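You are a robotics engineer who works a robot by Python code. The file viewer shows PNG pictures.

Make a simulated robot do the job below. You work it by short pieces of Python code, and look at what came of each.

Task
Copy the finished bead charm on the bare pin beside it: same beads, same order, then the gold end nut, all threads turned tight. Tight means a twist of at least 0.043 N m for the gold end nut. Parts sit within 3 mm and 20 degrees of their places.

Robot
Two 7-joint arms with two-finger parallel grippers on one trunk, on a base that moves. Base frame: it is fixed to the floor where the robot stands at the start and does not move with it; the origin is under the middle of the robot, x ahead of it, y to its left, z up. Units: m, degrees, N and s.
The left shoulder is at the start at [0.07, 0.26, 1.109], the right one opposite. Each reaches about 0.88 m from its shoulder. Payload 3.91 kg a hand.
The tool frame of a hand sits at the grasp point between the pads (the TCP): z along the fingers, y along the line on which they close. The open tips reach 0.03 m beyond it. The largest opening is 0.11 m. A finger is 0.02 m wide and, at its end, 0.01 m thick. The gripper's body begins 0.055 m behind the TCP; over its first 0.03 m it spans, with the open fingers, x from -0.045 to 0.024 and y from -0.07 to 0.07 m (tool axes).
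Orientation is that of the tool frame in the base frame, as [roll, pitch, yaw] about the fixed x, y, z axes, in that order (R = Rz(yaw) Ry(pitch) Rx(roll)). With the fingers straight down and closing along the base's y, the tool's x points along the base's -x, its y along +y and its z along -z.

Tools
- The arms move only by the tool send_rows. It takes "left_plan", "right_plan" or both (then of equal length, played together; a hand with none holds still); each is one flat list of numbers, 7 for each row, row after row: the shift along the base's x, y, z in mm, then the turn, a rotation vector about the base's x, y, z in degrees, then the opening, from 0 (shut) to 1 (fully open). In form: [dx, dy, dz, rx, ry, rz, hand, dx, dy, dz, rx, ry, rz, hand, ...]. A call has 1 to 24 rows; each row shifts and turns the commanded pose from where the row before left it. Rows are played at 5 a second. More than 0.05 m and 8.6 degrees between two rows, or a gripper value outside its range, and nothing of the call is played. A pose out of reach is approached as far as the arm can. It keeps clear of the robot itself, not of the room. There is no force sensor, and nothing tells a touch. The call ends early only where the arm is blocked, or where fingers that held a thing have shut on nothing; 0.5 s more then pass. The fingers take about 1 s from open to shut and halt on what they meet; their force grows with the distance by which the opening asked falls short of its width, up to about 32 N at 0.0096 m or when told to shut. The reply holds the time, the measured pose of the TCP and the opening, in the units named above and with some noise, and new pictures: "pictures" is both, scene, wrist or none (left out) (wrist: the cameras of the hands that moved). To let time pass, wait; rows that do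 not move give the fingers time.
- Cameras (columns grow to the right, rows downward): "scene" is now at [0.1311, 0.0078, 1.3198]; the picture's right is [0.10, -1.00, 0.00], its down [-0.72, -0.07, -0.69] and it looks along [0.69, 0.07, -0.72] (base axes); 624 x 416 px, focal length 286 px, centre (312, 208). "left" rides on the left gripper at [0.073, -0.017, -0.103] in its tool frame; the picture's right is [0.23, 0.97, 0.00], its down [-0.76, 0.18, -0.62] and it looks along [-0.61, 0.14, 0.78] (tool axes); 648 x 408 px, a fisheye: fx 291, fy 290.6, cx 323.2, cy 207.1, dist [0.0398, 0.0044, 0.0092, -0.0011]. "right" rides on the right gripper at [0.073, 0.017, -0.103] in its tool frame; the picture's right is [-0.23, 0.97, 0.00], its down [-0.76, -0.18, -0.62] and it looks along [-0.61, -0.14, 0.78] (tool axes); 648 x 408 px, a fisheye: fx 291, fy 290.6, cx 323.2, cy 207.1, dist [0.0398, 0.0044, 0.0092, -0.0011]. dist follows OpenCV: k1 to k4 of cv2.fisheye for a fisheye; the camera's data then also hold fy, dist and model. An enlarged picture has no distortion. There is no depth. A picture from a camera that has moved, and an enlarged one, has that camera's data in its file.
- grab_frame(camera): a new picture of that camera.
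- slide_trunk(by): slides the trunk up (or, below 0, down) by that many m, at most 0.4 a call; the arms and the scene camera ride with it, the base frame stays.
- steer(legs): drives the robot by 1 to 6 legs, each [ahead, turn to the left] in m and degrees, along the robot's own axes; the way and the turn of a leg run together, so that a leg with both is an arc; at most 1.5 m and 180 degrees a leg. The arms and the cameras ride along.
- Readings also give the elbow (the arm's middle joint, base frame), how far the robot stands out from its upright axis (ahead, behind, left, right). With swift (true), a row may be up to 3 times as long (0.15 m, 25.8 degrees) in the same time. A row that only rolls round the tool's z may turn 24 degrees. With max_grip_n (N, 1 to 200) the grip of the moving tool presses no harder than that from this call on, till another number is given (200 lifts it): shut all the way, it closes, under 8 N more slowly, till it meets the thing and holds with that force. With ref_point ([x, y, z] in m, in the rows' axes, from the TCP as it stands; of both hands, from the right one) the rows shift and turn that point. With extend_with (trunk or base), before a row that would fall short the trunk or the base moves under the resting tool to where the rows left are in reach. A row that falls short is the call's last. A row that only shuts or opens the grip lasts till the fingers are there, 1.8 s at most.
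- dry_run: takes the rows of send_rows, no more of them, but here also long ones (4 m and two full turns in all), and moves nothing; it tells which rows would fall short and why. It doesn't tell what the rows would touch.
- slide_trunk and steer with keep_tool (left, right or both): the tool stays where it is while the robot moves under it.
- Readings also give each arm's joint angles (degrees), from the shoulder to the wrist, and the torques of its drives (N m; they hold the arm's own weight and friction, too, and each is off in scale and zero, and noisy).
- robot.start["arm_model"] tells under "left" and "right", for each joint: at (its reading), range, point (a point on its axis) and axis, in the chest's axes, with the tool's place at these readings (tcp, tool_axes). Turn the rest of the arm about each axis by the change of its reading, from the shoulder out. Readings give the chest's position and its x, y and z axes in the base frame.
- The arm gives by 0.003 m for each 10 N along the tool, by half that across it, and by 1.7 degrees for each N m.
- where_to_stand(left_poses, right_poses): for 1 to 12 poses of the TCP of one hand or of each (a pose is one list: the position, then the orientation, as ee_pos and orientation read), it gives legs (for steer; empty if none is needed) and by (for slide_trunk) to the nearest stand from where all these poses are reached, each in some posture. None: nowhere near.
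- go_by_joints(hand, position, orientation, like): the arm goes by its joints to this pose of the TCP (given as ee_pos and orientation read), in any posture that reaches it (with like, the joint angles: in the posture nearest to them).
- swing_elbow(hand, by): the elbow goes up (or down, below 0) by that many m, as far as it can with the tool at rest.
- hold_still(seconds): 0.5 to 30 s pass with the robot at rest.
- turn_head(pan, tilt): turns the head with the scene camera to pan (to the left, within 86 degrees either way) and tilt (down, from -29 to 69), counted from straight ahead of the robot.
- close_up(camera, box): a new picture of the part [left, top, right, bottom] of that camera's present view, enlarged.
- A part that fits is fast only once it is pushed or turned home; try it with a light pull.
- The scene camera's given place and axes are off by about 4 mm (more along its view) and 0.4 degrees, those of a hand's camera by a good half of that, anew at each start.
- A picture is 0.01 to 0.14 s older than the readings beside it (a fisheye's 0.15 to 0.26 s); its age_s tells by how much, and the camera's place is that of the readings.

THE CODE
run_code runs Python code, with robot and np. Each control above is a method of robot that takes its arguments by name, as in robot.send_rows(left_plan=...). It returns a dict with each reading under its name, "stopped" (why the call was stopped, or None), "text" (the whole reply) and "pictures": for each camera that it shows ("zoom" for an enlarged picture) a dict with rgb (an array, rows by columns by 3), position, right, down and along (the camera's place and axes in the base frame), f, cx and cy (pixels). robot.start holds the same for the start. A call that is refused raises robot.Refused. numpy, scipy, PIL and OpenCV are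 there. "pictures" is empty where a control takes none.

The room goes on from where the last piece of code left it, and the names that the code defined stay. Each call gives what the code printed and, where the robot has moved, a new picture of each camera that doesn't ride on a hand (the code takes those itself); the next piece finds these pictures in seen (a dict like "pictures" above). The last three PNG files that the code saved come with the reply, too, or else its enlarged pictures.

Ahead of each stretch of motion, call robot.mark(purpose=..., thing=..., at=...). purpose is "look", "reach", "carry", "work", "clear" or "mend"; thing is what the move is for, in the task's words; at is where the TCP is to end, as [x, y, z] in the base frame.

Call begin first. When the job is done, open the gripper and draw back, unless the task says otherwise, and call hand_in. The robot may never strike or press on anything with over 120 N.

Request:
begin()

```text
The code runs in /workdir/runs/start0.
clock: 0.0
left_ee_pos: [0.5856, 0.2389, 1.1243]
left_orientation: [-180.0, 0.0, 180.0]
left_finger_gap: 0.1101
left_joint angles: [134.8, 13.1, -130.5, 69.1, -83.6, 49.7, 132.7]
left_joint torques: [30.5, 1.4, 4.3, -6.2, -0.17, 0.16, 0.03]
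left_elbow: [0.3483, 0.3216, 1.3574]
right_ee_pos: [0.366, -0.1246, 1.0802]
right_orientation: [179.9, 0.0, -180.0]
right_finger_gap: 0.11
right_joint angles: [127.2, 21.9, -83.6, 126.7, -83.6, 39.5, -160.8]
right_joint torques: [15.12, -1.28, 5.77, -3.29, 0.21, 0.13, -0.34]
right_elbow: [0.3577, -0.3725, 1.3296]
trunk travel left (down, up): [-0.619, 0.321]
robot x, y, heading: [0.0035, -0.0008, -0.0]
stands out: [0.64, 0.284, 0.406, 0.438]
chest position: [0.0005, -0.0005, 1.1086]
chest axes: [[1.0, 0.0, -0.0002], [0.0, 1.0, 0.0], [0.0002, 0.0, 1.0]]
head pan, tilt: [5.5, 46.1]
at 0 s; pictures: scene
```

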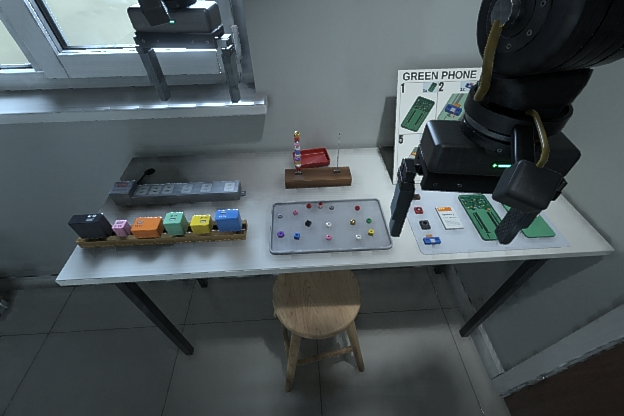

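```python
import json
print({k:v for k,v in robot.start.items() if k not in ('pictures','text')})
p=robot.start['pictures']['scene']
print({k:v for k,v in p.items() if k!='rgb'})
from PIL import Image
r=robot.close_up(camera='scene',box=[270,120,374,196])
z1=r['pictures']['zoom']; print({k:v for k,v in z1.items() if k!='rgb'}, z1['rgb'].shape)
Image.fromarray(z1['rgb']).save('z1.png')
r=robot.close_up(camera='scene',box=[262,180,402,270])
z2=r['pictures']['zoom']
Image.fromarray(z2['rgb']).save('z2.png')
print(r['text'])
```

```text
{'stopped': None, 'clock': 0.0, 'left_ee_pos': [0.5856, 0.2389, 1.1243], 'left_orientation': [-180.0, 0.0, 180.0], 'left_finger_gap': 0.1101, 'left_joint angles': [134.8, 13.1, -130.5, 69.1, -83.6, 49.7, 132.7], 'left_joint torques': [30.5, 1.4, 4.3, -6.2, -0.17, 0.16, 0.03], 'left_elbow': [0.3483, 0.3216, 1.3574], 'right_ee_pos': [0.366, -0.1246, 1.0802], 'right_orientation': [179.9, 0.0, -180.0], 'right_finger_gap': 0.11, 'right_joint angles': [127.2, 21.9, -83.6, 126.7, -83.6, 39.5, -160.8], 'right_joint torques': [15.12, -1.28, 5.77, -3.29, 0.21, 0.13, -0.34], 'right_elbow': [0.3577, -0.3725, 1.3296], 'trunk travel left (down, up)': [-0.619, 0.321], 'robot x, y, heading': [0.0035, -0.0008, -0.0], 'stands out': [0.64, 0.284, 0.406, 0.438], 'chest position': [0.0005, -0.0005, 1.1086], 'chest axes': [[1.0, 0.0, -0.0002], [0.0, 1.0, 0.0], [0.0002, 0.0, 1.0]], 'head pan, tilt': [5.5, 46.1], 'arm_model': {'left': {'at': [134.83, 13.12, -130.46, 69.12, -83.65, 49.65, 132.65], 'range': [[-66.0, 170.0], [-23.0, 147.0], [-147.0, 147.0], [2.0, 144.0], [-84.0, 84.0], [-115.0, 115.0], [-172.0, 172.0]], 'point': [[0.0698, 0.1878, 0.0001], [0.0698, 0.2601, 0.0001], [0.1482, 0.2859, 0.078], [0.3491, 0.3231, 0.2495], [0.5456, 0.1959, 0.2565], [0.5856, 0.2394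, 0.2063], [0.5856, 0.2394, 0.1513]], 'axis': [[0.0, -1.0, 0.0], [-0.7051, 0.0, 0.7091], [-0.6905, -0.227, -0.6867], [0.4321, 0.632, -0.6434], [-0.4385, -0.4762, -0.7622], [-0.7354, 0.6776, -0.0002], [-0.0002, 0.0001, 1.0]], 'slides': [False, False, False, False, False, False, False], 'tcp': [0.5857, 0.2394, 0.0163], 'tool_axes': [[-1.0, 0.0, -0.0002], [0.0, 1.0, -0.0001], [0.0002, -0.0001, -1.0]]}, 'right': {'at': [127.16, 21.86, -83.57, 126.75, -83.65, 39.51, -160.82], 'range': [[-66.0, 170.0], [-23.0, 147.0], [-147.0, 147.0], [2.0, 144.0], [-84.0, 84.0], [-115.0, 115.0], [-172.0, 172.0]], 'point': [[0.0698, -0.1878, 0.0001], [0.0698, -0.2602, 0.0001], [0.1538, -0.3024, 0.0637], [0.3567, -0.3725, 0.222], [0.3189, -0.1414, 0.222], [0.3654, -0.1251, 0.1622], [0.3654, -0.1251, 0.1072]], 'axis': [[0.0, -1.0, 0.0], [0.6042, 0.0, -0.7968], [0.7396, -0.3723, 0.5607], [-0.6336, -0.1039, 0.7667], [0.7285, 0.2534, 0.6364], [-0.3289, 0.9444, 0.0005], [0.0, 0.0005, -1.0]], 'slides': [False, False, False, False, False, False, False], 'tcp': [0.3654, -0.125, -0.0278], 'tool_axes': [[-1.0, -0.0004, 0.0], [-0.0004, 1.0, 0.0005], [0.0, 0.0005, -1.0]]}}}
{'position': array([0.1311, 0.0078, 1.3198]), 'right': array([ 0.0961, -0.9954,  0.    ]), 'down': array([-0.7176, -0.0693, -0.693 ]), 'along': array([ 0.6898,  0.0666, -0.7209]), 'f': 285.8, 'cx': 312.0, 'cy': 208.0, 'age_s': 0.024}
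{'position': array([0.1311, 0.0078, 1.3198]), 'right': array([ 0.0961, -0.9954,  0.    ]), 'down': array([-0.7176, -0.0693, -0.693 ]), 'along': array([ 0.6898,  0.0666, -0.7209]), 'f': 1564.2, 'cx': 257.3, 'cy': 481.7, 'age_s': 0.024} (416, 624, 3)
4.46 times; it has an f, cx and cy of its own
at 0 s; pictures: z1.png, z2.png
```

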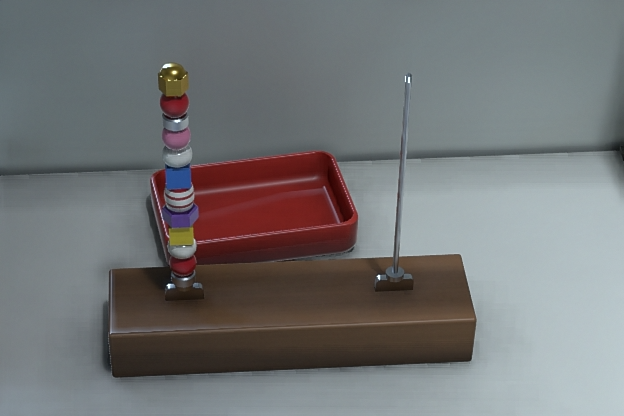

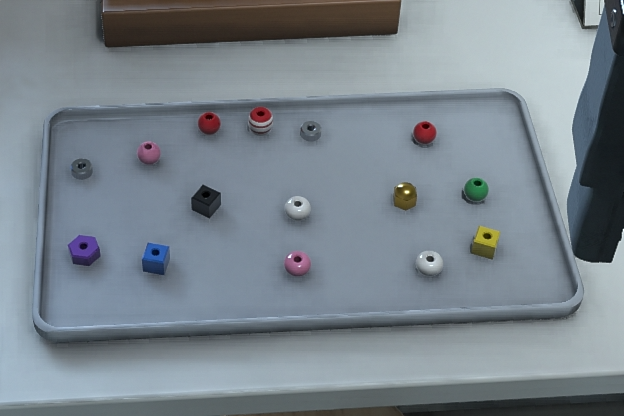

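```python
def zoom(cam,box,name=None,up=1):
    r=robot.close_up(camera=cam,box=[float(b) for b in box])
    z=r['pictures']['zoom']
    if name:
        im=Image.fromarray(z['rgb'])
        if up!=1: im=im.resize((int(im.width*up),int(im.height*up)),Image.LANCZOS)
        im.save(name)
    return z
za=zoom('scene',[261,127,333,181],'a.png',2)
zb=zoom('scene',[270,195,340,245],'b.png',2)
zc=zoom('scene',[320,195,390,245],'c.png',2)
for z in (za,zb,zc): print({k:v for k,v in z.items() if k!='rgb'})
```

```text
{'position': array([0.1311, 0.0078, 1.3198]), 'right': array([ 0.0961, -0.9954,  0.    ]), 'down': array([-0.7176, -0.0693, -0.693 ]), 'along': array([ 0.6898,  0.0666, -0.7209]), 'f': 2201.4, 'cx': 427.6, 'cy': 624.0, 'age_s': 0.024}
{'position': array([0.1311, 0.0078, 1.3198]), 'right': array([ 0.0961, -0.9954,  0.    ]), 'down': array([-0.7176, -0.0693, -0.693 ]), 'along': array([ 0.6898,  0.0666, -0.7209]), 'f': 2377.6, 'cx': 370.2, 'cy': 108.2, 'age_s': 0.024}
{'position': array([0.1311, 0.0078, 1.3198]), 'right': array([ 0.0961, -0.9954,  0.    ]), 'down': array([-0.7176, -0.0693, -0.693 ]), 'along': array([ 0.6898,  0.0666, -0.7209]), 'f': 2377.6, 'cx': -45.8, 'cy': 108.2, 'age_s': 0.024}
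at 0 s; pictures: a.png, b.png, c.png
```

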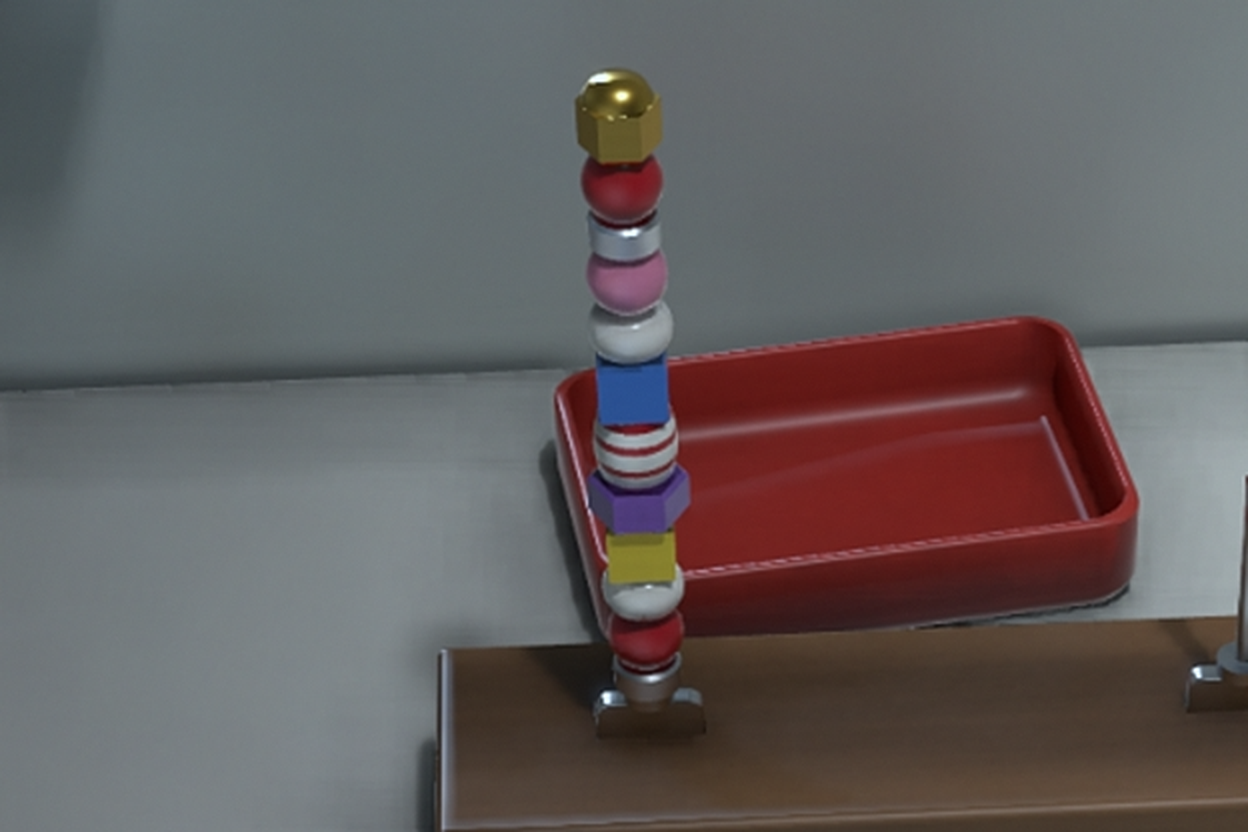

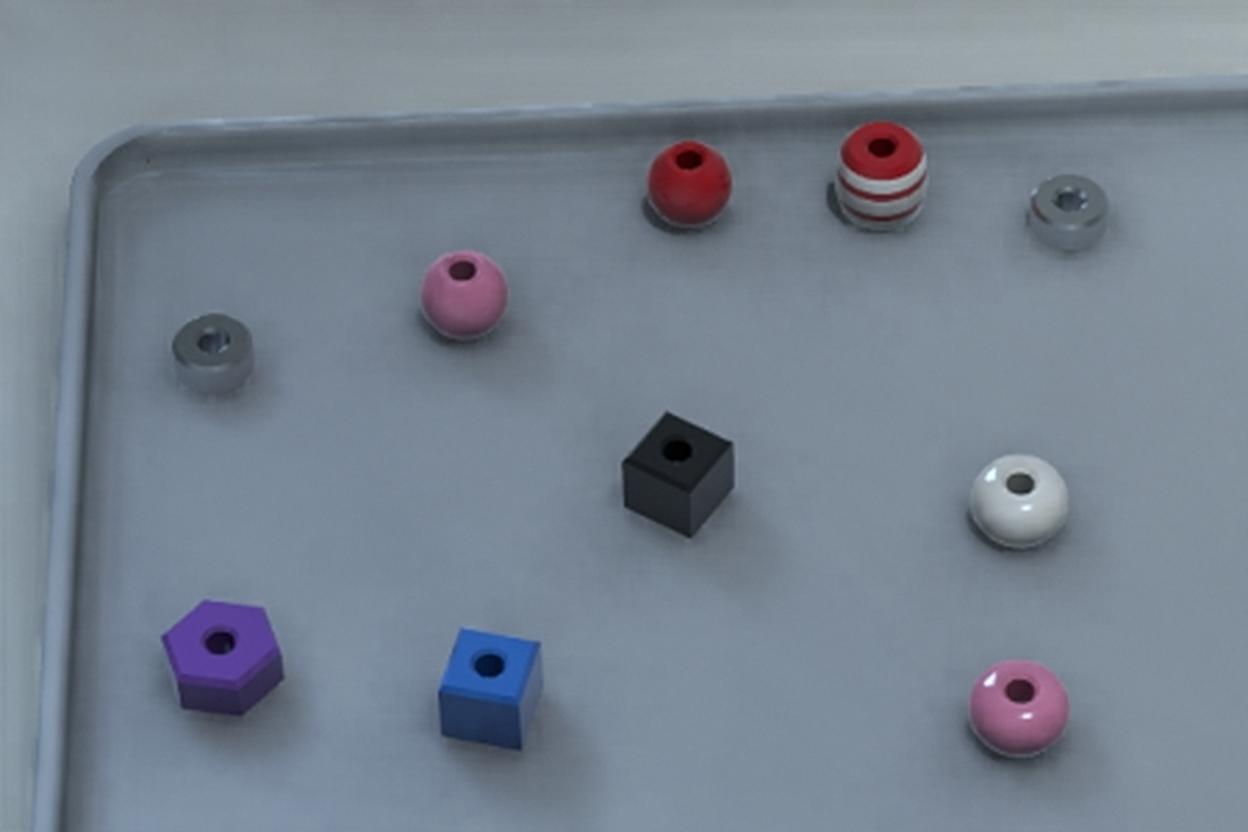

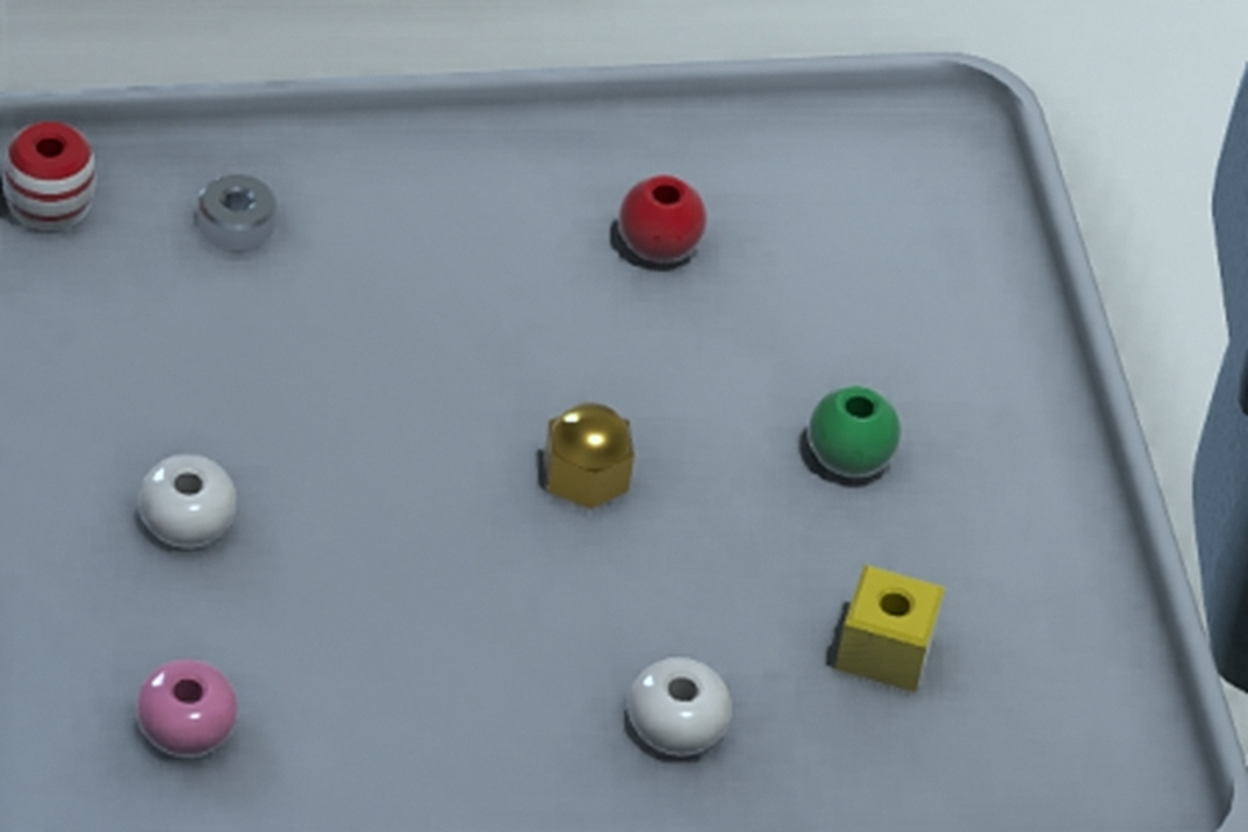

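```python
L0=robot.grab_frame(camera='left')['pictures']['left']
R0=robot.grab_frame(camera='right')['pictures']['right']
for z in (L0,R0): print({k:v for k,v in z.items() if k!='rgb'})
Image.fromarray(L0['rgb']).resize((1296,816),Image.LANCZOS).save('a.png');Image.fromarray(R0['rgb']).resize((1296,816),Image.LANCZOS).save('b.png')
zd=zoom('scene',[280,126,370,192],'c.png',2);print({k:v for k,v in zd.items() if k!='rgb'})
```

```text
{'position': array([0.5132, 0.2211, 1.2283]), 'right': array([-2.277e-01,  9.738e-01, -3.000e-04]), 'down': array([0.7616, 0.1782, 0.6231]), 'along': array([ 0.6068,  0.1417, -0.7822]), 'f': 291.0, 'cx': 323.2, 'cy': 207.1, 'fy': 290.6, 'dist': array([ 0.0398,  0.0044,  0.0092, -0.0011]), 'model': 'fisheye', 'age_s': 0.258}
{'position': array([ 0.2934, -0.1072,  1.1836]), 'right': array([2.277e-01, 9.737e-01, 4.000e-04]), 'down': array([ 0.761 , -0.1783,  0.6238]), 'along': array([ 0.6074, -0.1418, -0.7816]), 'f': 291.0, 'cx': 323.2, 'cy': 207.1, 'fy': 290.6, 'dist': array([ 0.0398,  0.0044,  0.0092, -0.0011]), 'model': 'fisheye', 'age_s': 0.223}
{'position': array([0.1311, 0.0078, 1.3198]), 'right': array([ 0.0961, -0.9954,  0.    ]), 'down': array([-0.7176, -0.0693, -0.693 ]), 'along': array([ 0.6898,  0.0666, -0.7209]), 'f': 1801.2, 'cx': 230.1, 'cy': 516.8, 'age_s': 0.024}
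at 0 s; pictures: a.png, b.png, c.png
```

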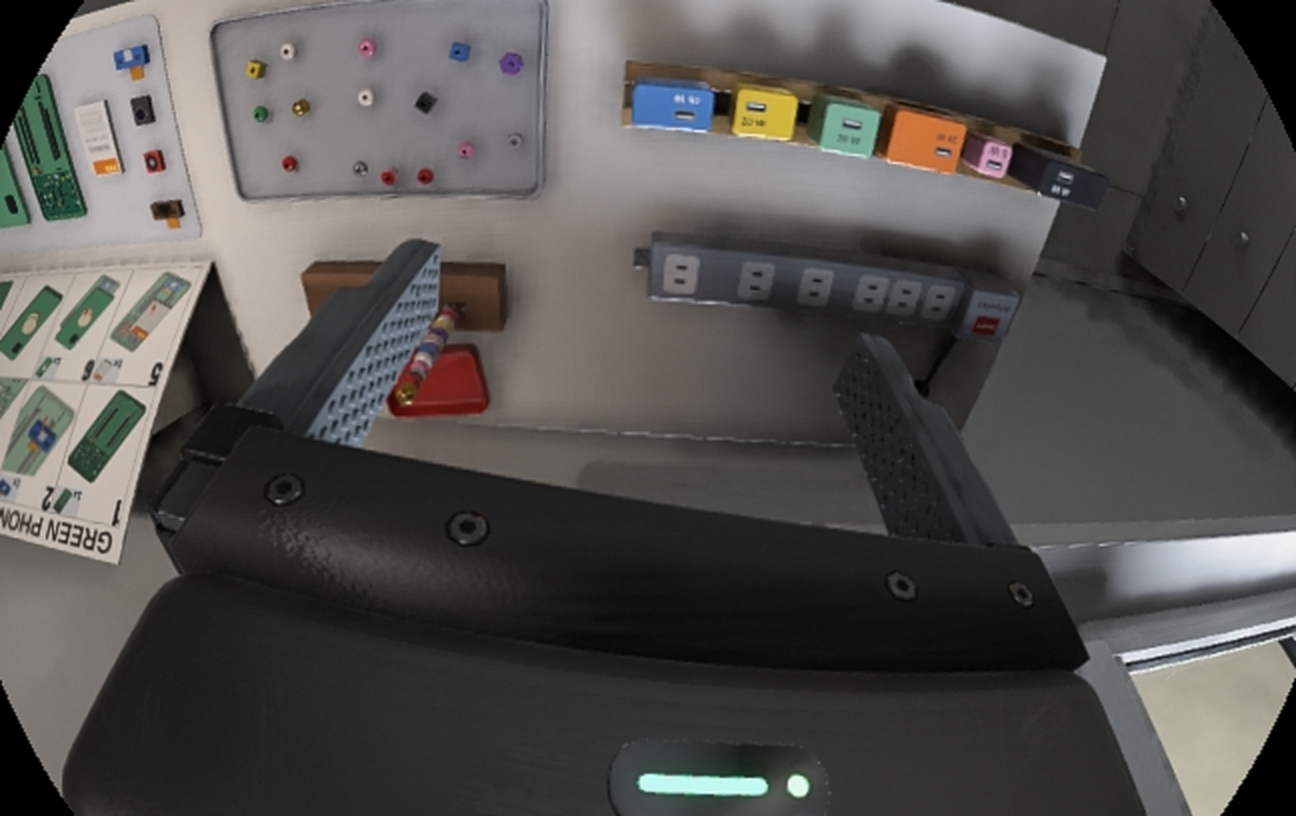

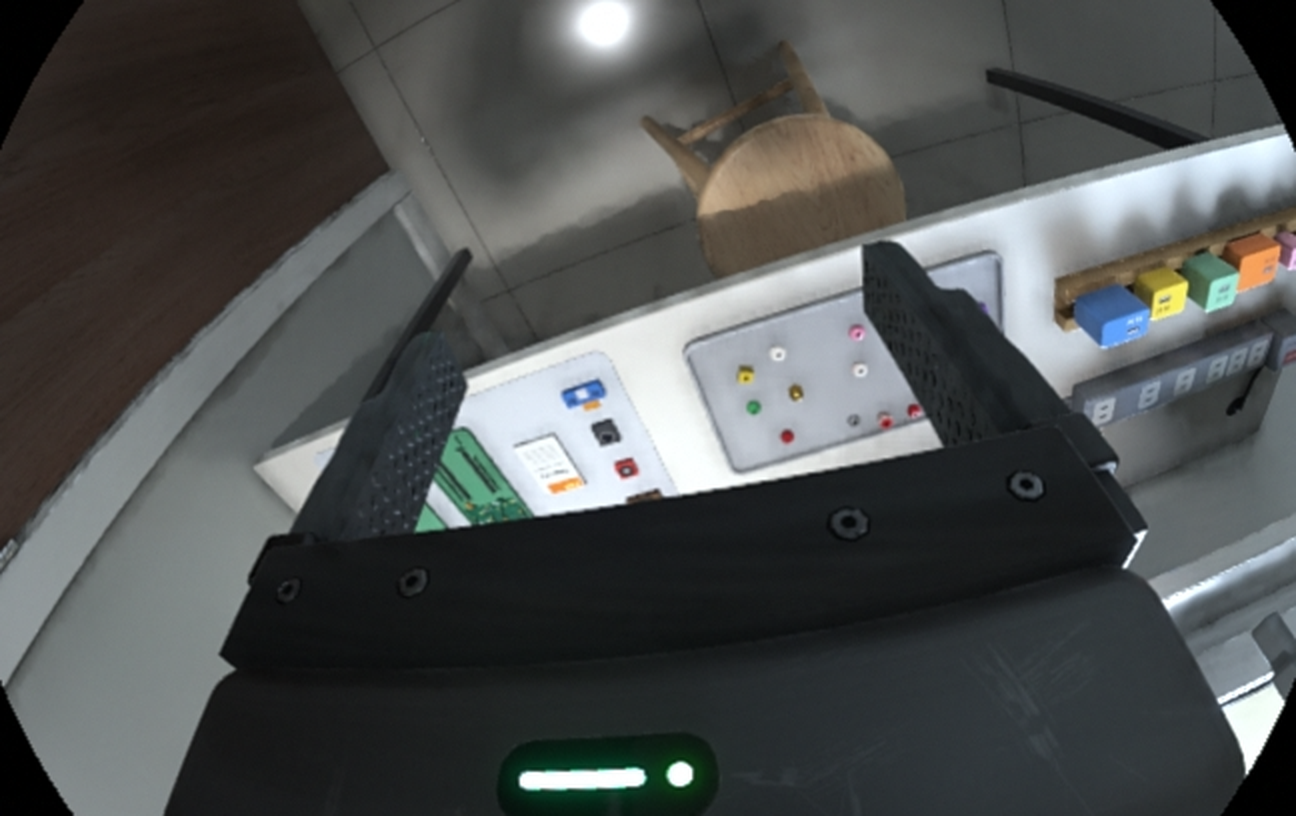

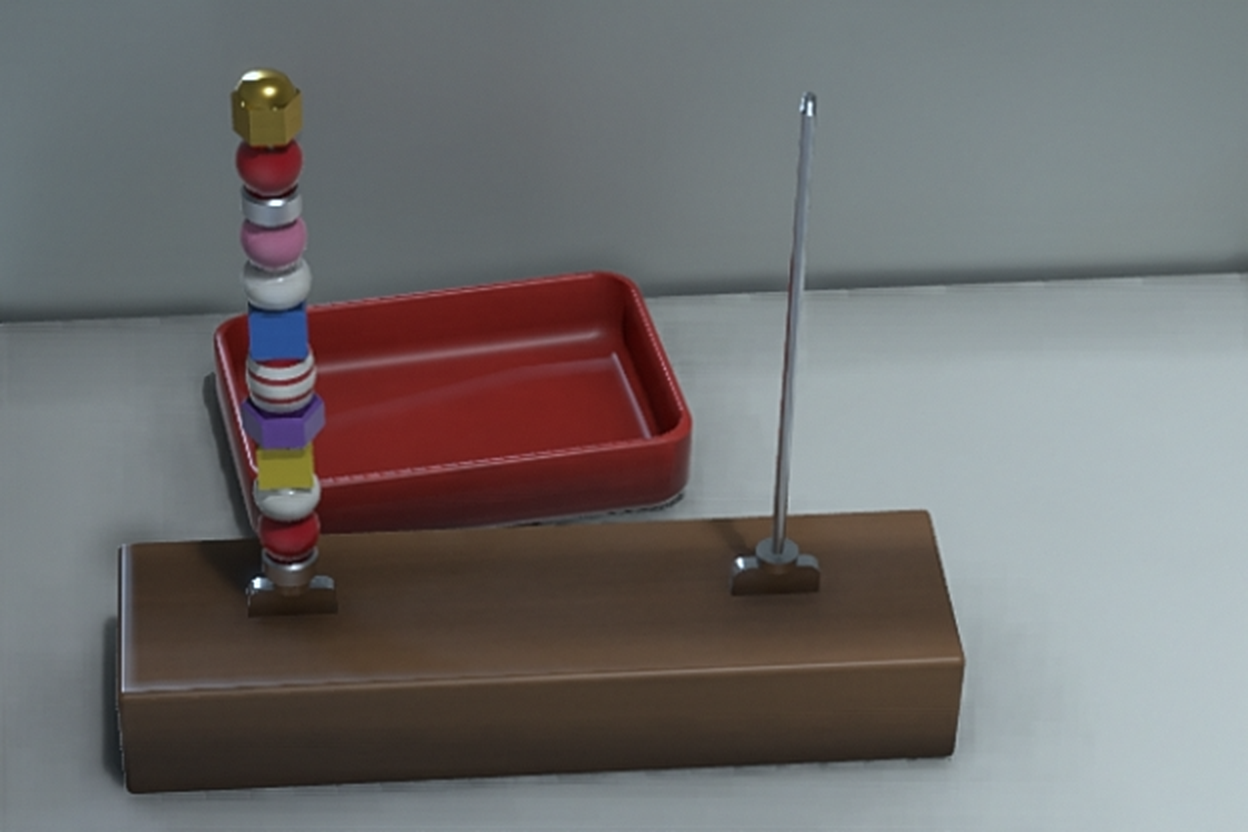

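```python
import cv2
from scipy.spatial.transform import Rotation as Rot
def camR(c):
    M=np.array([c['right'],c['down'],c['along']]).T
    U,_,Vt=np.linalg.svd(M); return U@Vt
def ray(c,u,v):
    if c.get('model')=='fisheye':
        K=np.array([[c['f'],0,c['cx']],[0,c['fy'],c['cy']],[0,0,1.]])
        p=cv2.fisheye.undistortPoints(np.array([[[u,v]]],float),K,np.array(c['dist'],float))[0,0]
        d=np.array([p[0],p[1],1])
    else:
        d=np.array([(u-c['cx'])/c['f'],(v-c['cy'])/c.get('fy',c['f']),1])
    d=camR(c)@d
    return np.array(c['position'],float),d/np.linalg.norm(d)
def proj(c,P):
    q=camR(c).T@(np.array(P,float)-c['position'])
    if c.get('model')=='fisheye':
        K=np.array([[c['f'],0,c['cx']],[0,c['fy'],c['cy']],[0,0,1.]])
        return cv2.fisheye.distortPoints(np.array([[[q[0]/q[2],q[1]/q[2]]]]),K,np.array(c['dist'],float))[0,0]
    return np.array([c['cx']+c['f']*q[0]/q[2],c['cy']+c.get('fy',c['f'])*q[1]/q[2]])
def tri(rays):
    A=np.zeros((3,3));b=np.zeros(3)
    for o,d in rays:
        M=np.eye(3)-np.outer(d,d);A+=M;b+=M@o
    P=np.linalg.solve(A,b)
    return P,[round(1000*np.linalg.norm(np.cross(P-o,d)),2) for o,d in rays]
def onz(c,u,v,z):
    o,d=ray(c,u,v); return o+d*(z-o[2])/d[2]
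def info(z): print({k:v for k,v in z.items() if k!='rgb'})
np.set_printoptions(precision=4,suppress=True)
zl=zoom('left',[110,0,280,110],'a.png',2);info(zl)
zr=zoom('right',[345,140,475,230],'b.png',2);info(zr)
zl2=zoom('left',[150,120,270,215],'c.png',2);info(zl2)
```

```text
{'position': array([0.5132, 0.2211, 1.2283]), 'right': array([-0.2277,  0.9738, -0.0003]), 'down': array([0.7616, 0.1782, 0.6231]), 'along': array([ 0.6068,  0.1417, -0.7822]), 'f': 718.7, 'cx': 758.9, 'cy': 818.0, 'age_s': 0.258}
{'position': array([ 0.2934, -0.1072,  1.1836]), 'right': array([0.2277, 0.9737, 0.0004]), 'down': array([ 0.761 , -0.1783,  0.6238]), 'along': array([ 0.6074, -0.1418, -0.7816]), 'f': 1291.5, 'cx': -97.1, 'cy': 433.5, 'age_s': 0.223}
{'position': array([0.5132, 0.2211, 1.2283]), 'right': array([-0.2277,  0.9738, -0.0003]), 'down': array([0.7616, 0.1782, 0.6231]), 'along': array([ 0.6068,  0.1417, -0.7822]), 'f': 1295.0, 'cx': 886.8, 'cy': 527.5, 'age_s': 0.258}
at 0 s; pictures: a.png, b.png, c.png
```

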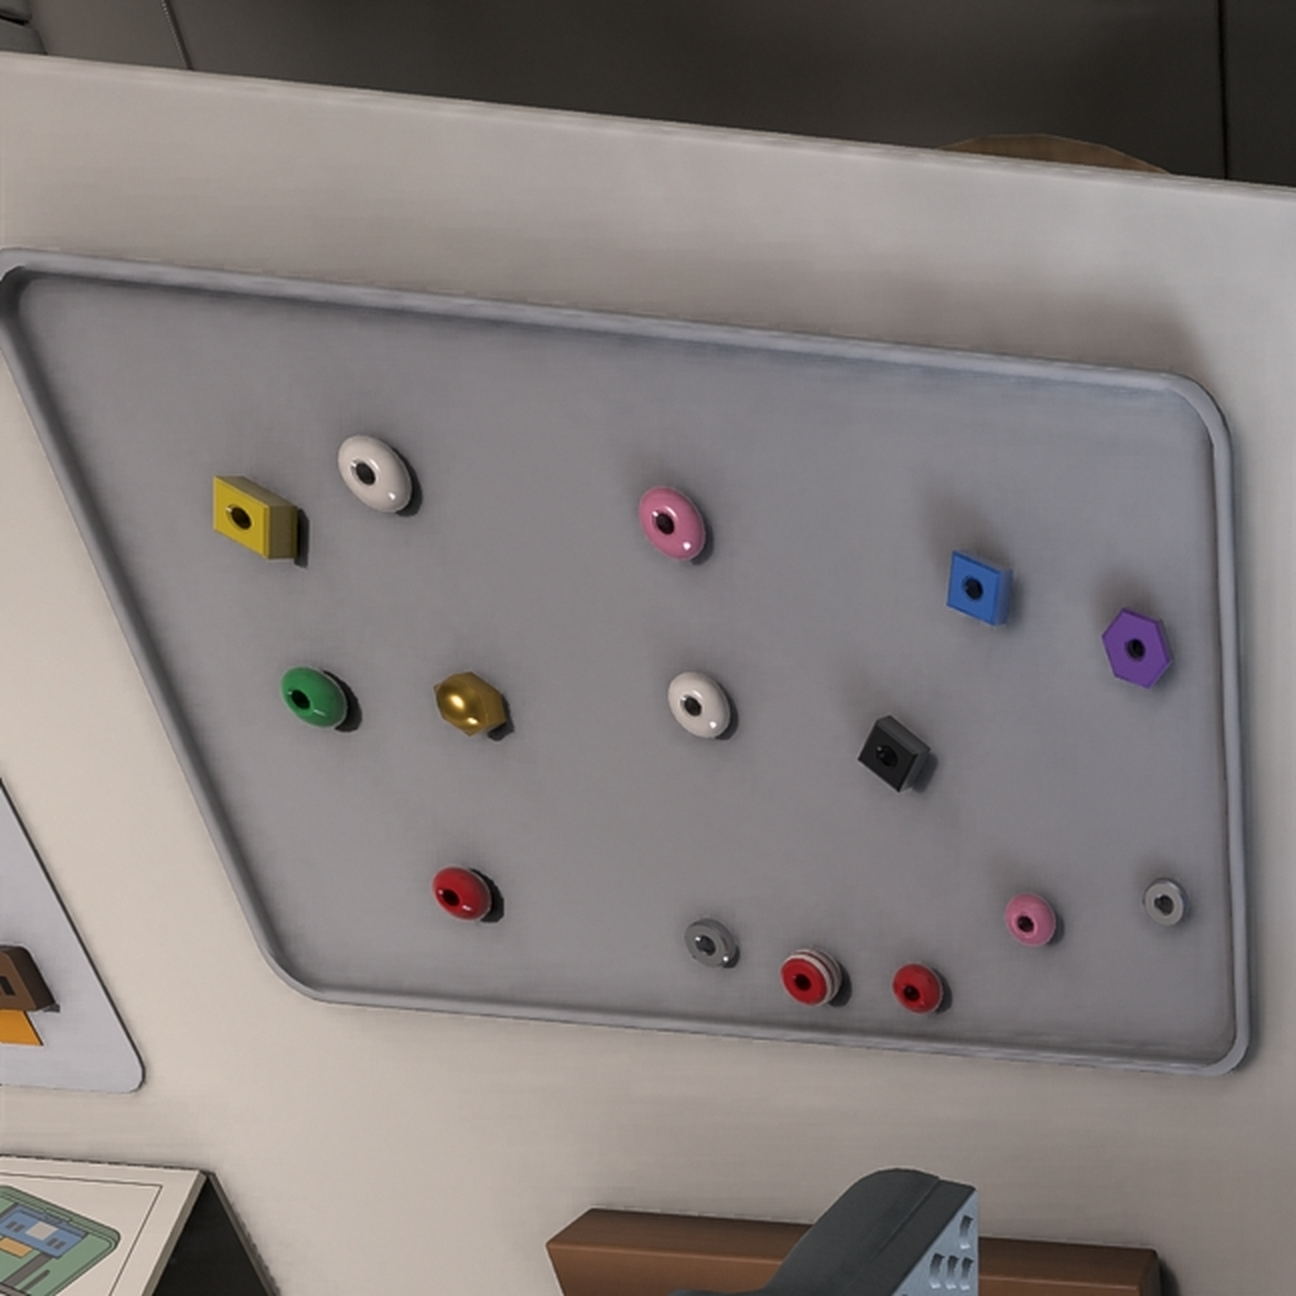

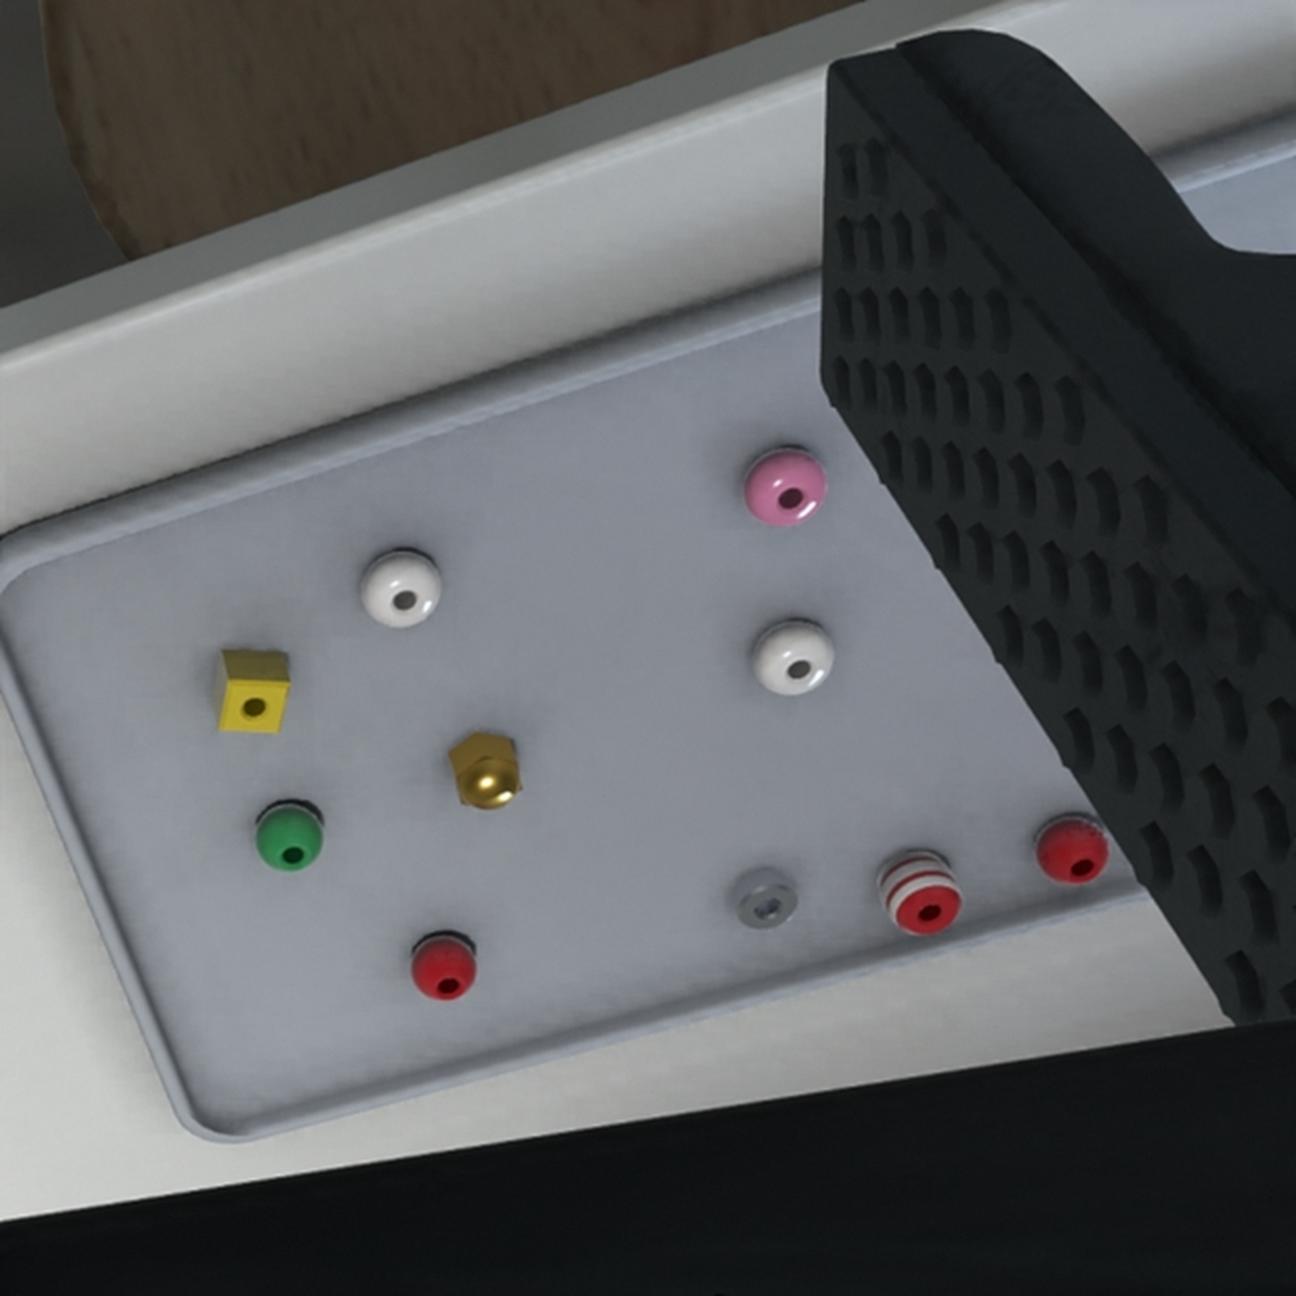

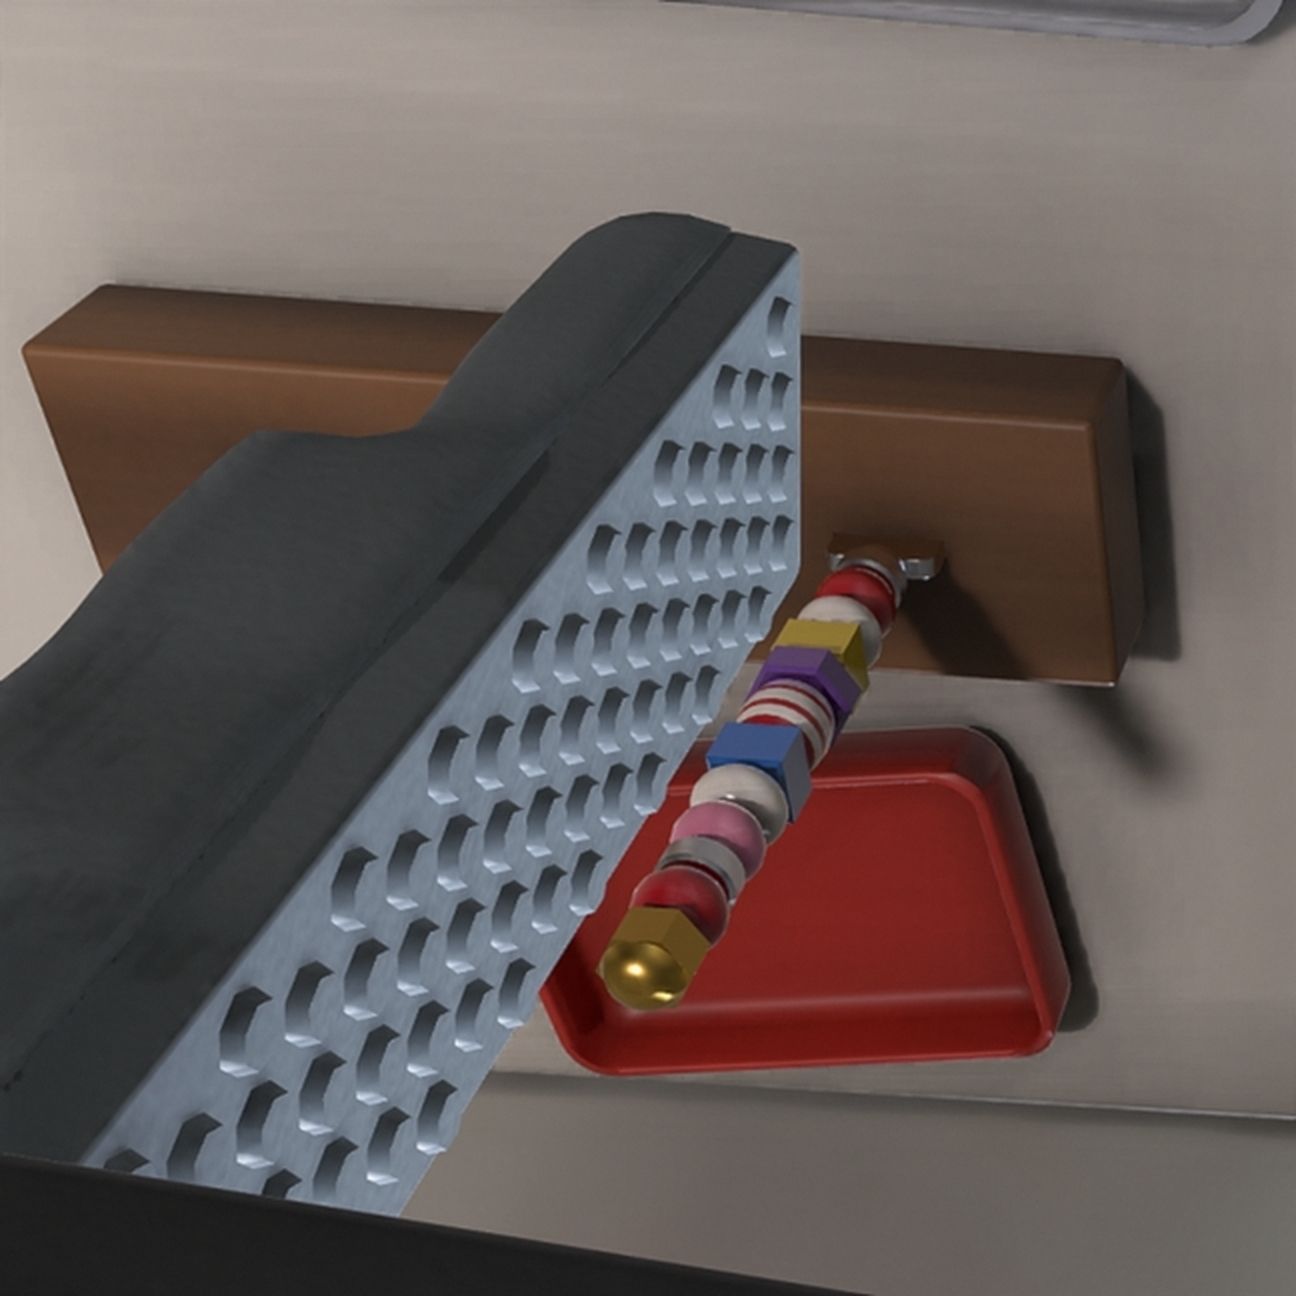

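```python
obs={
'silverL':[(zb,213,341),(zl,1164,903)],
'pink':[(zb,462,270),(zl,1025,923)],
'redL':[(zb,689,159),(zl,911,992),(zr,1083,867)],
'striped':[(zb,882,147),(zl,803,983),(zr,930,911)],
'silverR':[(zb,1069,200),(zl,706,944),(zr,767,906)],
'redR':[(zc,667,194),(zl,450,897),(zr,448,985)],
'black':[(zb,677,451),(zl,886,756)],
'whiteA':[(zb,1020,483),(zl,692,706),(zr,799,669)],
'green':[(zc,859,406),(zl,300,699),(zr,292,855)],
'yellow':[(zc,895,603),(zl,240,517),(zr,254,707)],
'whiteB':[(zc,682,689),(zl,365,473),(zr,404,600)],
'pinkR':[(zb,1020,691),(zl,665,523),(zr,791,497)],
'blue':[(zb,489,664),(zl,973,589)],
'purple':[(zb,220,641),(zl,1135,649)],
}
B0={}
for k,o in obs.items():
    P,e=tri([ray(c,u/2,v/2) for c,u,v in o]);B0[k]=P
    s=''
    if len(o)==3: s=tri([ray(c,u/2,v/2) for c,u,v in o[1:]]), tri([ray(c,u/2,v/2) for c,u,v in o[:2]])
    print(k,P,e,s)
st={'topFL':[(zd,121,691),(zl2,1091,425)],'topFR':[(zd,963,656),(zl2,24,349)],'topBL':[(zd,122,546),(zl2,1114,683)],'botFL':[(zd,128,793),(zl2,1122,360)],'nut':[(zd,266,94),(zl2,645,972)]}
for k,o in st.items():
    print(k,*tri([ray(c,u/2,v/2) for c,u,v in o]))
```

```text
silverL [0.63   0.1405 0.7611] [np.float64(0.38), np.float64(0.38)] 
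pink [0.6432 0.1022 0.7674] [np.float64(0.46), np.float64(0.46)] 
redL [0.6691 0.0699 0.7725] [np.float64(2.53), np.float64(1.21), np.float64(2.46)] ((array([0.6688, 0.071 , 0.7747]), [np.float64(1.21), np.float64(1.21)]), (array([0.6706, 0.0689, 0.7679]), [np.float64(0.75), np.float64(0.75)]))
striped [0.6731 0.0393 0.774 ] [np.float64(2.68), np.float64(1.12), np.float64(2.33)] ((array([0.6728, 0.0406, 0.7761]), [np.float64(0.9), np.float64(0.9)]), (array([0.675 , 0.0378, 0.7692]), [np.float64(0.82), np.float64(0.82)]))
silverR [0.6711 0.0088 0.7664] [np.float64(2.77), np.float64(1.31), np.float64(2.33)] ((array([0.6707, 0.0104, 0.7684]), [np.float64(0.96), np.float64(0.96)]), (array([0.6729, 0.007 , 0.7617]), [np.float64(1.06), np.float64(1.06)]))
redR [ 0.6727 -0.0591  0.7725] [np.float64(3.39), np.float64(1.51), np.float64(2.61)] ((array([ 0.6721, -0.0568,  0.7745]), [np.float64(0.8), np.float64(0.8)]), (array([ 0.6749, -0.0619,  0.7674]), [np.float64(1.44), np.float64(1.44)]))
black [0.6088 0.064  0.7672] [np.float64(0.38), np.float64(0.38)] 
whiteA [0.6082 0.0135 0.7696] [np.float64(3.35), np.float64(1.12), np.float64(2.98)] ((array([0.6082, 0.0153, 0.7724]), [np.float64(0.94), np.float64(0.94)]), (array([0.6096, 0.0115, 0.764 ]), [np.float64(0.85), np.float64(0.85)]))
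green [ 0.63   -0.0875  0.7725] [np.float64(3.8), np.float64(1.54), np.float64(3.01)] ((array([ 0.6296, -0.0847,  0.7748]), [np.float64(0.79), np.float64(0.79)]), (array([ 0.6319, -0.0908,  0.7672]), [np.float64(1.54), np.float64(1.54)]))
yellow [ 0.5913 -0.0908  0.7728] [np.float64(4.17), np.float64(1.47), np.float64(3.39)] ((array([ 0.5911, -0.0878,  0.7756]), [np.float64(0.73), np.float64(0.73)]), (array([ 0.5928, -0.0945,  0.7671]), [np.float64(1.52), np.float64(1.52)]))
whiteB [ 0.5752 -0.0599  0.7695] [np.float64(4.06), np.float64(1.3), np.float64(3.44)] ((array([ 0.5752, -0.0572,  0.7725]), [np.float64(0.78), np.float64(0.78)]), (array([ 0.5765, -0.0632,  0.7637]), [np.float64(1.25), np.float64(1.25)]))
pinkR [0.5686 0.0116 0.7694] [np.float64(3.77), np.float64(1.08), np.float64(3.36)] ((array([0.5687, 0.0136, 0.7727]), [np.float64(0.89), np.float64(0.89)]), (array([0.5696, 0.0093, 0.7635]), [np.float64(0.87), np.float64(0.87)]))
blue [0.5651 0.0874 0.7667] [np.float64(0.35), np.float64(0.35)] 
purple [0.5689 0.1285 0.7625] [np.float64(0.21), np.float64(0.21)] 
topFL [0.7431 0.145  0.7838] [np.float64(0.91), np.float64(0.91)]
topFR [ 0.7735 -0.0449  0.783 ] [np.float64(1.81), np.float64(1.81)]
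topBL [0.7978 0.1533 0.782 ] [np.float64(0.33), np.float64(0.33)]
botFL [0.7439 0.1451 0.7524] [np.float64(0.28), np.float64(0.28)]
nut [0.7751 0.1102 0.9205] [np.float64(0.3), np.float64(0.3)]
at 0 s; pictures: none, as the robot has not moved
```

```python
S0=robot.start['pictures']['scene']
print('tab bare front',onz(zd,776/2,593/2,0.783),'tab model front',onz(zd,292/2,614/2,0.783))
for z in (0.792,0.795): print('collar',onz(zd,777/2,549/2,z))
for z in (0.915,0.92,0.925): print('tip',onz(zd,809/2,95/2,z))
print('table back',onz(zd,0,322/2,0.752),onz(zd,1240/2,274/2,0.752))
print('table front',onz(S0,57,280,0.752),onz(S0,613,250,0.752))
print('stool feet',onz(S0,288,391,0),onz(S0,362,371,0))
for z in (0.42,0.45,0.5): print('stool seat near',onz(S0,317,339,z),onz(S0,273,300,z),onz(S0,360,300,z))
print('wall-floor',onz(S0,20,290,0),onz(S0,400,273,0))
print('legs',onz(S0,190,354,0),onz(S0,463,337,0))
poses=[[0.79,0.0,0.97,180,0,180],[0.79,0.0,0.92,180,0,180],[0.63,0.14,0.787,180,0,180],[0.565,0.09,0.787,180,0,180],[0.59,-0.09,0.787,180,0,180],[0.673,0.07,0.787,180,0,180],[0.673,-0.06,0.787,180,0,180]]
print(robot.where_to_stand(right_poses=poses)['text'])
print(robot.where_to_stand(left_poses=poses)['text'])
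```

```text
tab bare front [ 0.7943 -0.0025  0.783 ] tab model front [0.7758 0.1094 0.783 ]
collar [ 0.7994 -0.002   0.792 ]
collar [ 0.7956 -0.0019  0.795 ]
tip [ 0.7949 -0.001   0.915 ]
tip [ 0.7867 -0.0009  0.92  ]
tip [ 0.7785 -0.0008  0.925 ]
table back [0.9276 0.2095 0.752 ] [ 0.9825 -0.1248  0.752 ]
table front [0.3995 0.6021 0.752 ] [ 0.6042 -0.6767  0.752 ]
stool feet [0.383  0.1277 0.    ] [ 0.4827 -0.1661  0.    ]
stool seat near [0.4452 0.0229 0.42  ] [0.5559 0.1795 0.42  ] [ 0.5838 -0.1093  0.42  ]
stool seat near [0.4347 0.0224 0.45  ] [0.5418 0.1738 0.45  ] [ 0.5687 -0.1054  0.45  ]
stool seat near [0.4173 0.0216 0.5   ] [0.5182 0.1642 0.5   ] [ 0.5436 -0.0989  0.5   ]
wall-floor [0.6846 1.5341 0.    ] [ 0.9667 -0.3762  0.    ]
legs [0.4776 0.5678 0.    ] [ 0.6631 -0.6185  0.    ]
legs: [[0.0, 45.0], [0.1061, 0.0], [0.0, -15.0]]
by: 0.0
legs: [[0.0, -63.4], [0.1677, 0.0], [0.0, 33.4]]
by: 0.0
at 0 s; pictures: scene
```

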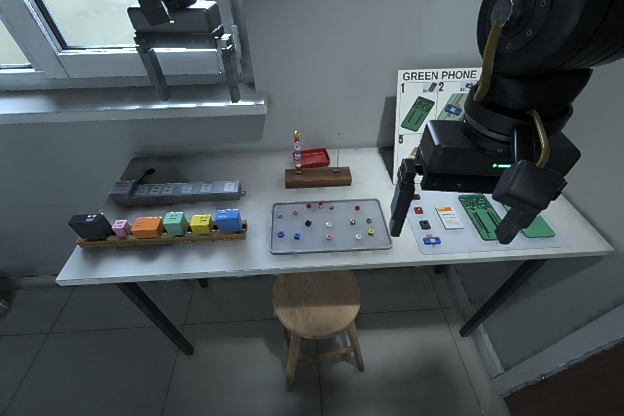

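```python
from scipy.optimize import least_squares
AM=robot.start['arm_model']
def fk(side,q,pts=False):
    m=AM[side];R=np.eye(3);t=np.zeros(3);P=[]
    for i in range(7):
        a=np.array(m['axis'][i]);a=a/np.linalg.norm(a);p=np.array(m['point'][i])
        P.append(R@p+t)
        Ri=Rot.from_rotvec(a*np.radians(q[i]-m['at'][i])).as_matrix()
        t=R@(p-Ri@p)+t;R=R@Ri
    pos=R@np.array(m['tcp'])+t; Rt=R@np.array(m['tool_axes']).T
    return (pos,Rt,P) if pts else (pos,Rt)
def ik(side,pos,Rt,q0=None,margin=0,w=1e-5):
    m=AM[side];lo,hi=np.array(m['range']).T
    q0=np.clip(np.array(m['at'] if q0 is None else q0,float),lo+margin+.01,hi-margin-.01)
    def f(q):
        p,R=fk(side,q)
        return np.r_[p-pos,0.2*Rot.from_matrix(R@Rt.T).as_rotvec(),w*(q-q0)]
    s=least_squares(f,q0,bounds=(lo+margin,hi-margin),x_scale=30)
    return s.x,np.linalg.norm(s.fun[:6])
def Rz(d): return Rot.from_euler('z',d,degrees=True).as_matrix()
RD=np.diag([-1.,1,-1])
def chest(P,Rt,b):
    R=Rz(b[2]); return R.T@(np.array(P)-[b[0],b[1],b[3]]),R.T@Rt
for side in ('left','right'):
    P=np.array(AM[side]['point']);print([round(float(np.linalg.norm(P[i+1]-P[i])),3) for i in range(6)])
pts=[[0.797,0.0,0.97],[0.797,0.0,0.90],[0.63,0.14,0.787],[0.565,0.09,0.787],[0.59,-0.09,0.787],[0.673,0.07,0.787],[0.673,-0.06,0.787]]
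for b in ([0.07,0,30,1.109],[0.07,0,40,1.109],[0.10,-0.02,25,1.109],[0.0,0,45,1.109],[0.07,0,35,1.2],[0.07,0,35,1.05]):
    print(b)
    for P in pts:
        q,e=ik('right',*chest(P,Rz(9)@RD,b));print('   ',P,q.round(0),round(e*1000,1))
```

```text
[0.072, 0.113, 0.267, 0.234, 0.078, 0.055]
[0.072, 0.113, 0.267, 0.234, 0.077, 0.055]
[0.07, 0, 30, 1.109]
    [0.797, 0.0, 0.97] [ 130.   26. -147.   91.  -49.   26. -172.] 76.1
    [0.797, 0.0, 0.9] [ 122.   26. -147.   90.  -47.   20. -172.] 71.7
    [0.63, 0.14, 0.787] [ 104.   13. -129.   91.  -54.   13. -172.] 0.0
    [0.565, 0.09, 0.787] [  94.   24. -108.  110.  -73.   -2. -165.] 0.0
    [0.59, -0.09, 0.787] [ 116.   40. -147.  127.  -48.   -7. -172.] 8.9
    [0.673, 0.07, 0.787] [ 111.   17. -147.   96.  -38.   15. -172.] 4.9
    [0.673, -0.06, 0.787] [ 114.   33. -147.  112.  -47.    1. -172.] 33.8
[0.07, 0, 40, 1.109]
    [0.797, 0.0, 0.97] [ 136.   41. -147.  102.  -61.   18. -172.] 77.5
    [0.797, 0.0, 0.9] [ 127.   41. -147.  100.  -57.   12. -172.] 72.6
    [0.63, 0.14, 0.787] [  95.   33. -111.  101.  -71.    1. -172.] 0.0
    [0.565, 0.09, 0.787] [  93.   38. -107.  120.  -75.   -6. -158.] 0.0
    [0.59, -0.09, 0.787] [  84.   69.  -96.  135.  -84.  -11. -172.] 5.7
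    [0.673, 0.07, 0.787] [ 114.   33. -147.  106.  -44.    8. -172.] 3.2
    [0.673, -0.06, 0.787] [ 117.   50. -147.  120.  -56.   -5. -172.] 33.0
[0.1, -0.02, 25, 1.109]
    [0.797, 0.0, 0.97] [ 129.   17. -147.   88.  -43.   32. -172.] 58.5
    [0.797, 0.0, 0.9] [ 121.   16. -147.   87.  -42.   26. -172.] 55.0
    [0.63, 0.14, 0.787] [ 101.    4. -124.   86.  -58.   13. -172.] 0.0
    [0.565, 0.09, 0.787] [  94.   13. -108.  106.  -72.   -1. -163.] 0.0
    [0.59, -0.09, 0.787] [  92.   42. -107.  125.  -76.   -7. -172.] 0.0
    [0.673, 0.07, 0.787] [ 109.    9. -141.   92.  -42.   17. -172.] 0.0
    [0.673, -0.06, 0.787] [ 114.   23. -147.  110.  -41.    5. -172.] 18.2
[0.0, 0, 45, 1.109]
    [0.797, 0.0, 0.97] [ 135.   47. -147.   95.  -66.   11. -172.] 111.8
    [0.797, 0.0, 0.9] [ 126.   47. -147.   94.  -61.    8. -172.] 106.1
    [0.63, 0.14, 0.787] [ 112.   31. -147.   96.  -44.   14. -172.] 2.7
    [0.565, 0.09, 0.787] [  95.   49. -110.  113.  -74.   -3. -171.] 0.0
    [0.59, -0.09, 0.787] [ 121.   65. -147.  128.  -65.  -11. -172.] 36.0
    [0.673, 0.07, 0.787] [ 113.   40. -147.  100.  -49.    7. -172.] 34.0
    [0.673, -0.06, 0.787] [ 118.   56. -147.  113.  -61.   -6. -172.] 63.5
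[0.07, 0, 35, 1.2]
    [0.797, 0.0, 0.97] [ 122.   33. -147.   95.  -51.   15. -172.] 71.1
    [0.797, 0.0, 0.9] [ 113.   32. -147.   91.  -48.   10. -172.] 70.1
    [0.63, 0.14, 0.787] [  95.   18. -134.   89.  -47.    5. -172.] 0.0
    [0.565, 0.09, 0.787] [  84.   29. -113.  106.  -66.  -12. -168.] 0.0
    [0.59, -0.09, 0.787] [ 100.   43. -147.  123.  -46.  -19. -172.] 19.5
    [0.673, 0.07, 0.787] [ 100.   22. -147.   94.  -37.    5. -172.] 11.0
    [0.673, -0.06, 0.787] [ 102.   38. -147.  108.  -45.   -9. -172.] 40.6
[0.07, 0, 35, 1.05]
    [0.797, 0.0, 0.97] [ 139.   33. -147.   96.  -57.   26. -172.] 83.3
    [0.797, 0.0, 0.9] [ 131.   33. -147.   97.  -54.   21. -172.] 75.7
    [0.63, 0.14, 0.787] [ 104.   25. -114.   98.  -70.   10. -172.] 0.0
    [0.565, 0.09, 0.787] [ 100.   32. -104.  119.  -78.    3. -158.] 0.0
    [0.59, -0.09, 0.787] [ 100.   62. -103.  134.  -84.    0. -172.] 0.8
    [0.673, 0.07, 0.787] [ 120.   25. -147.  103.  -43.   17. -172.] 1.1
    [0.673, -0.06, 0.787] [ 125.   43. -147.  119.  -54.    4. -172.] 30.2
at 0 s; pictures: none, as the robot has not moved
```

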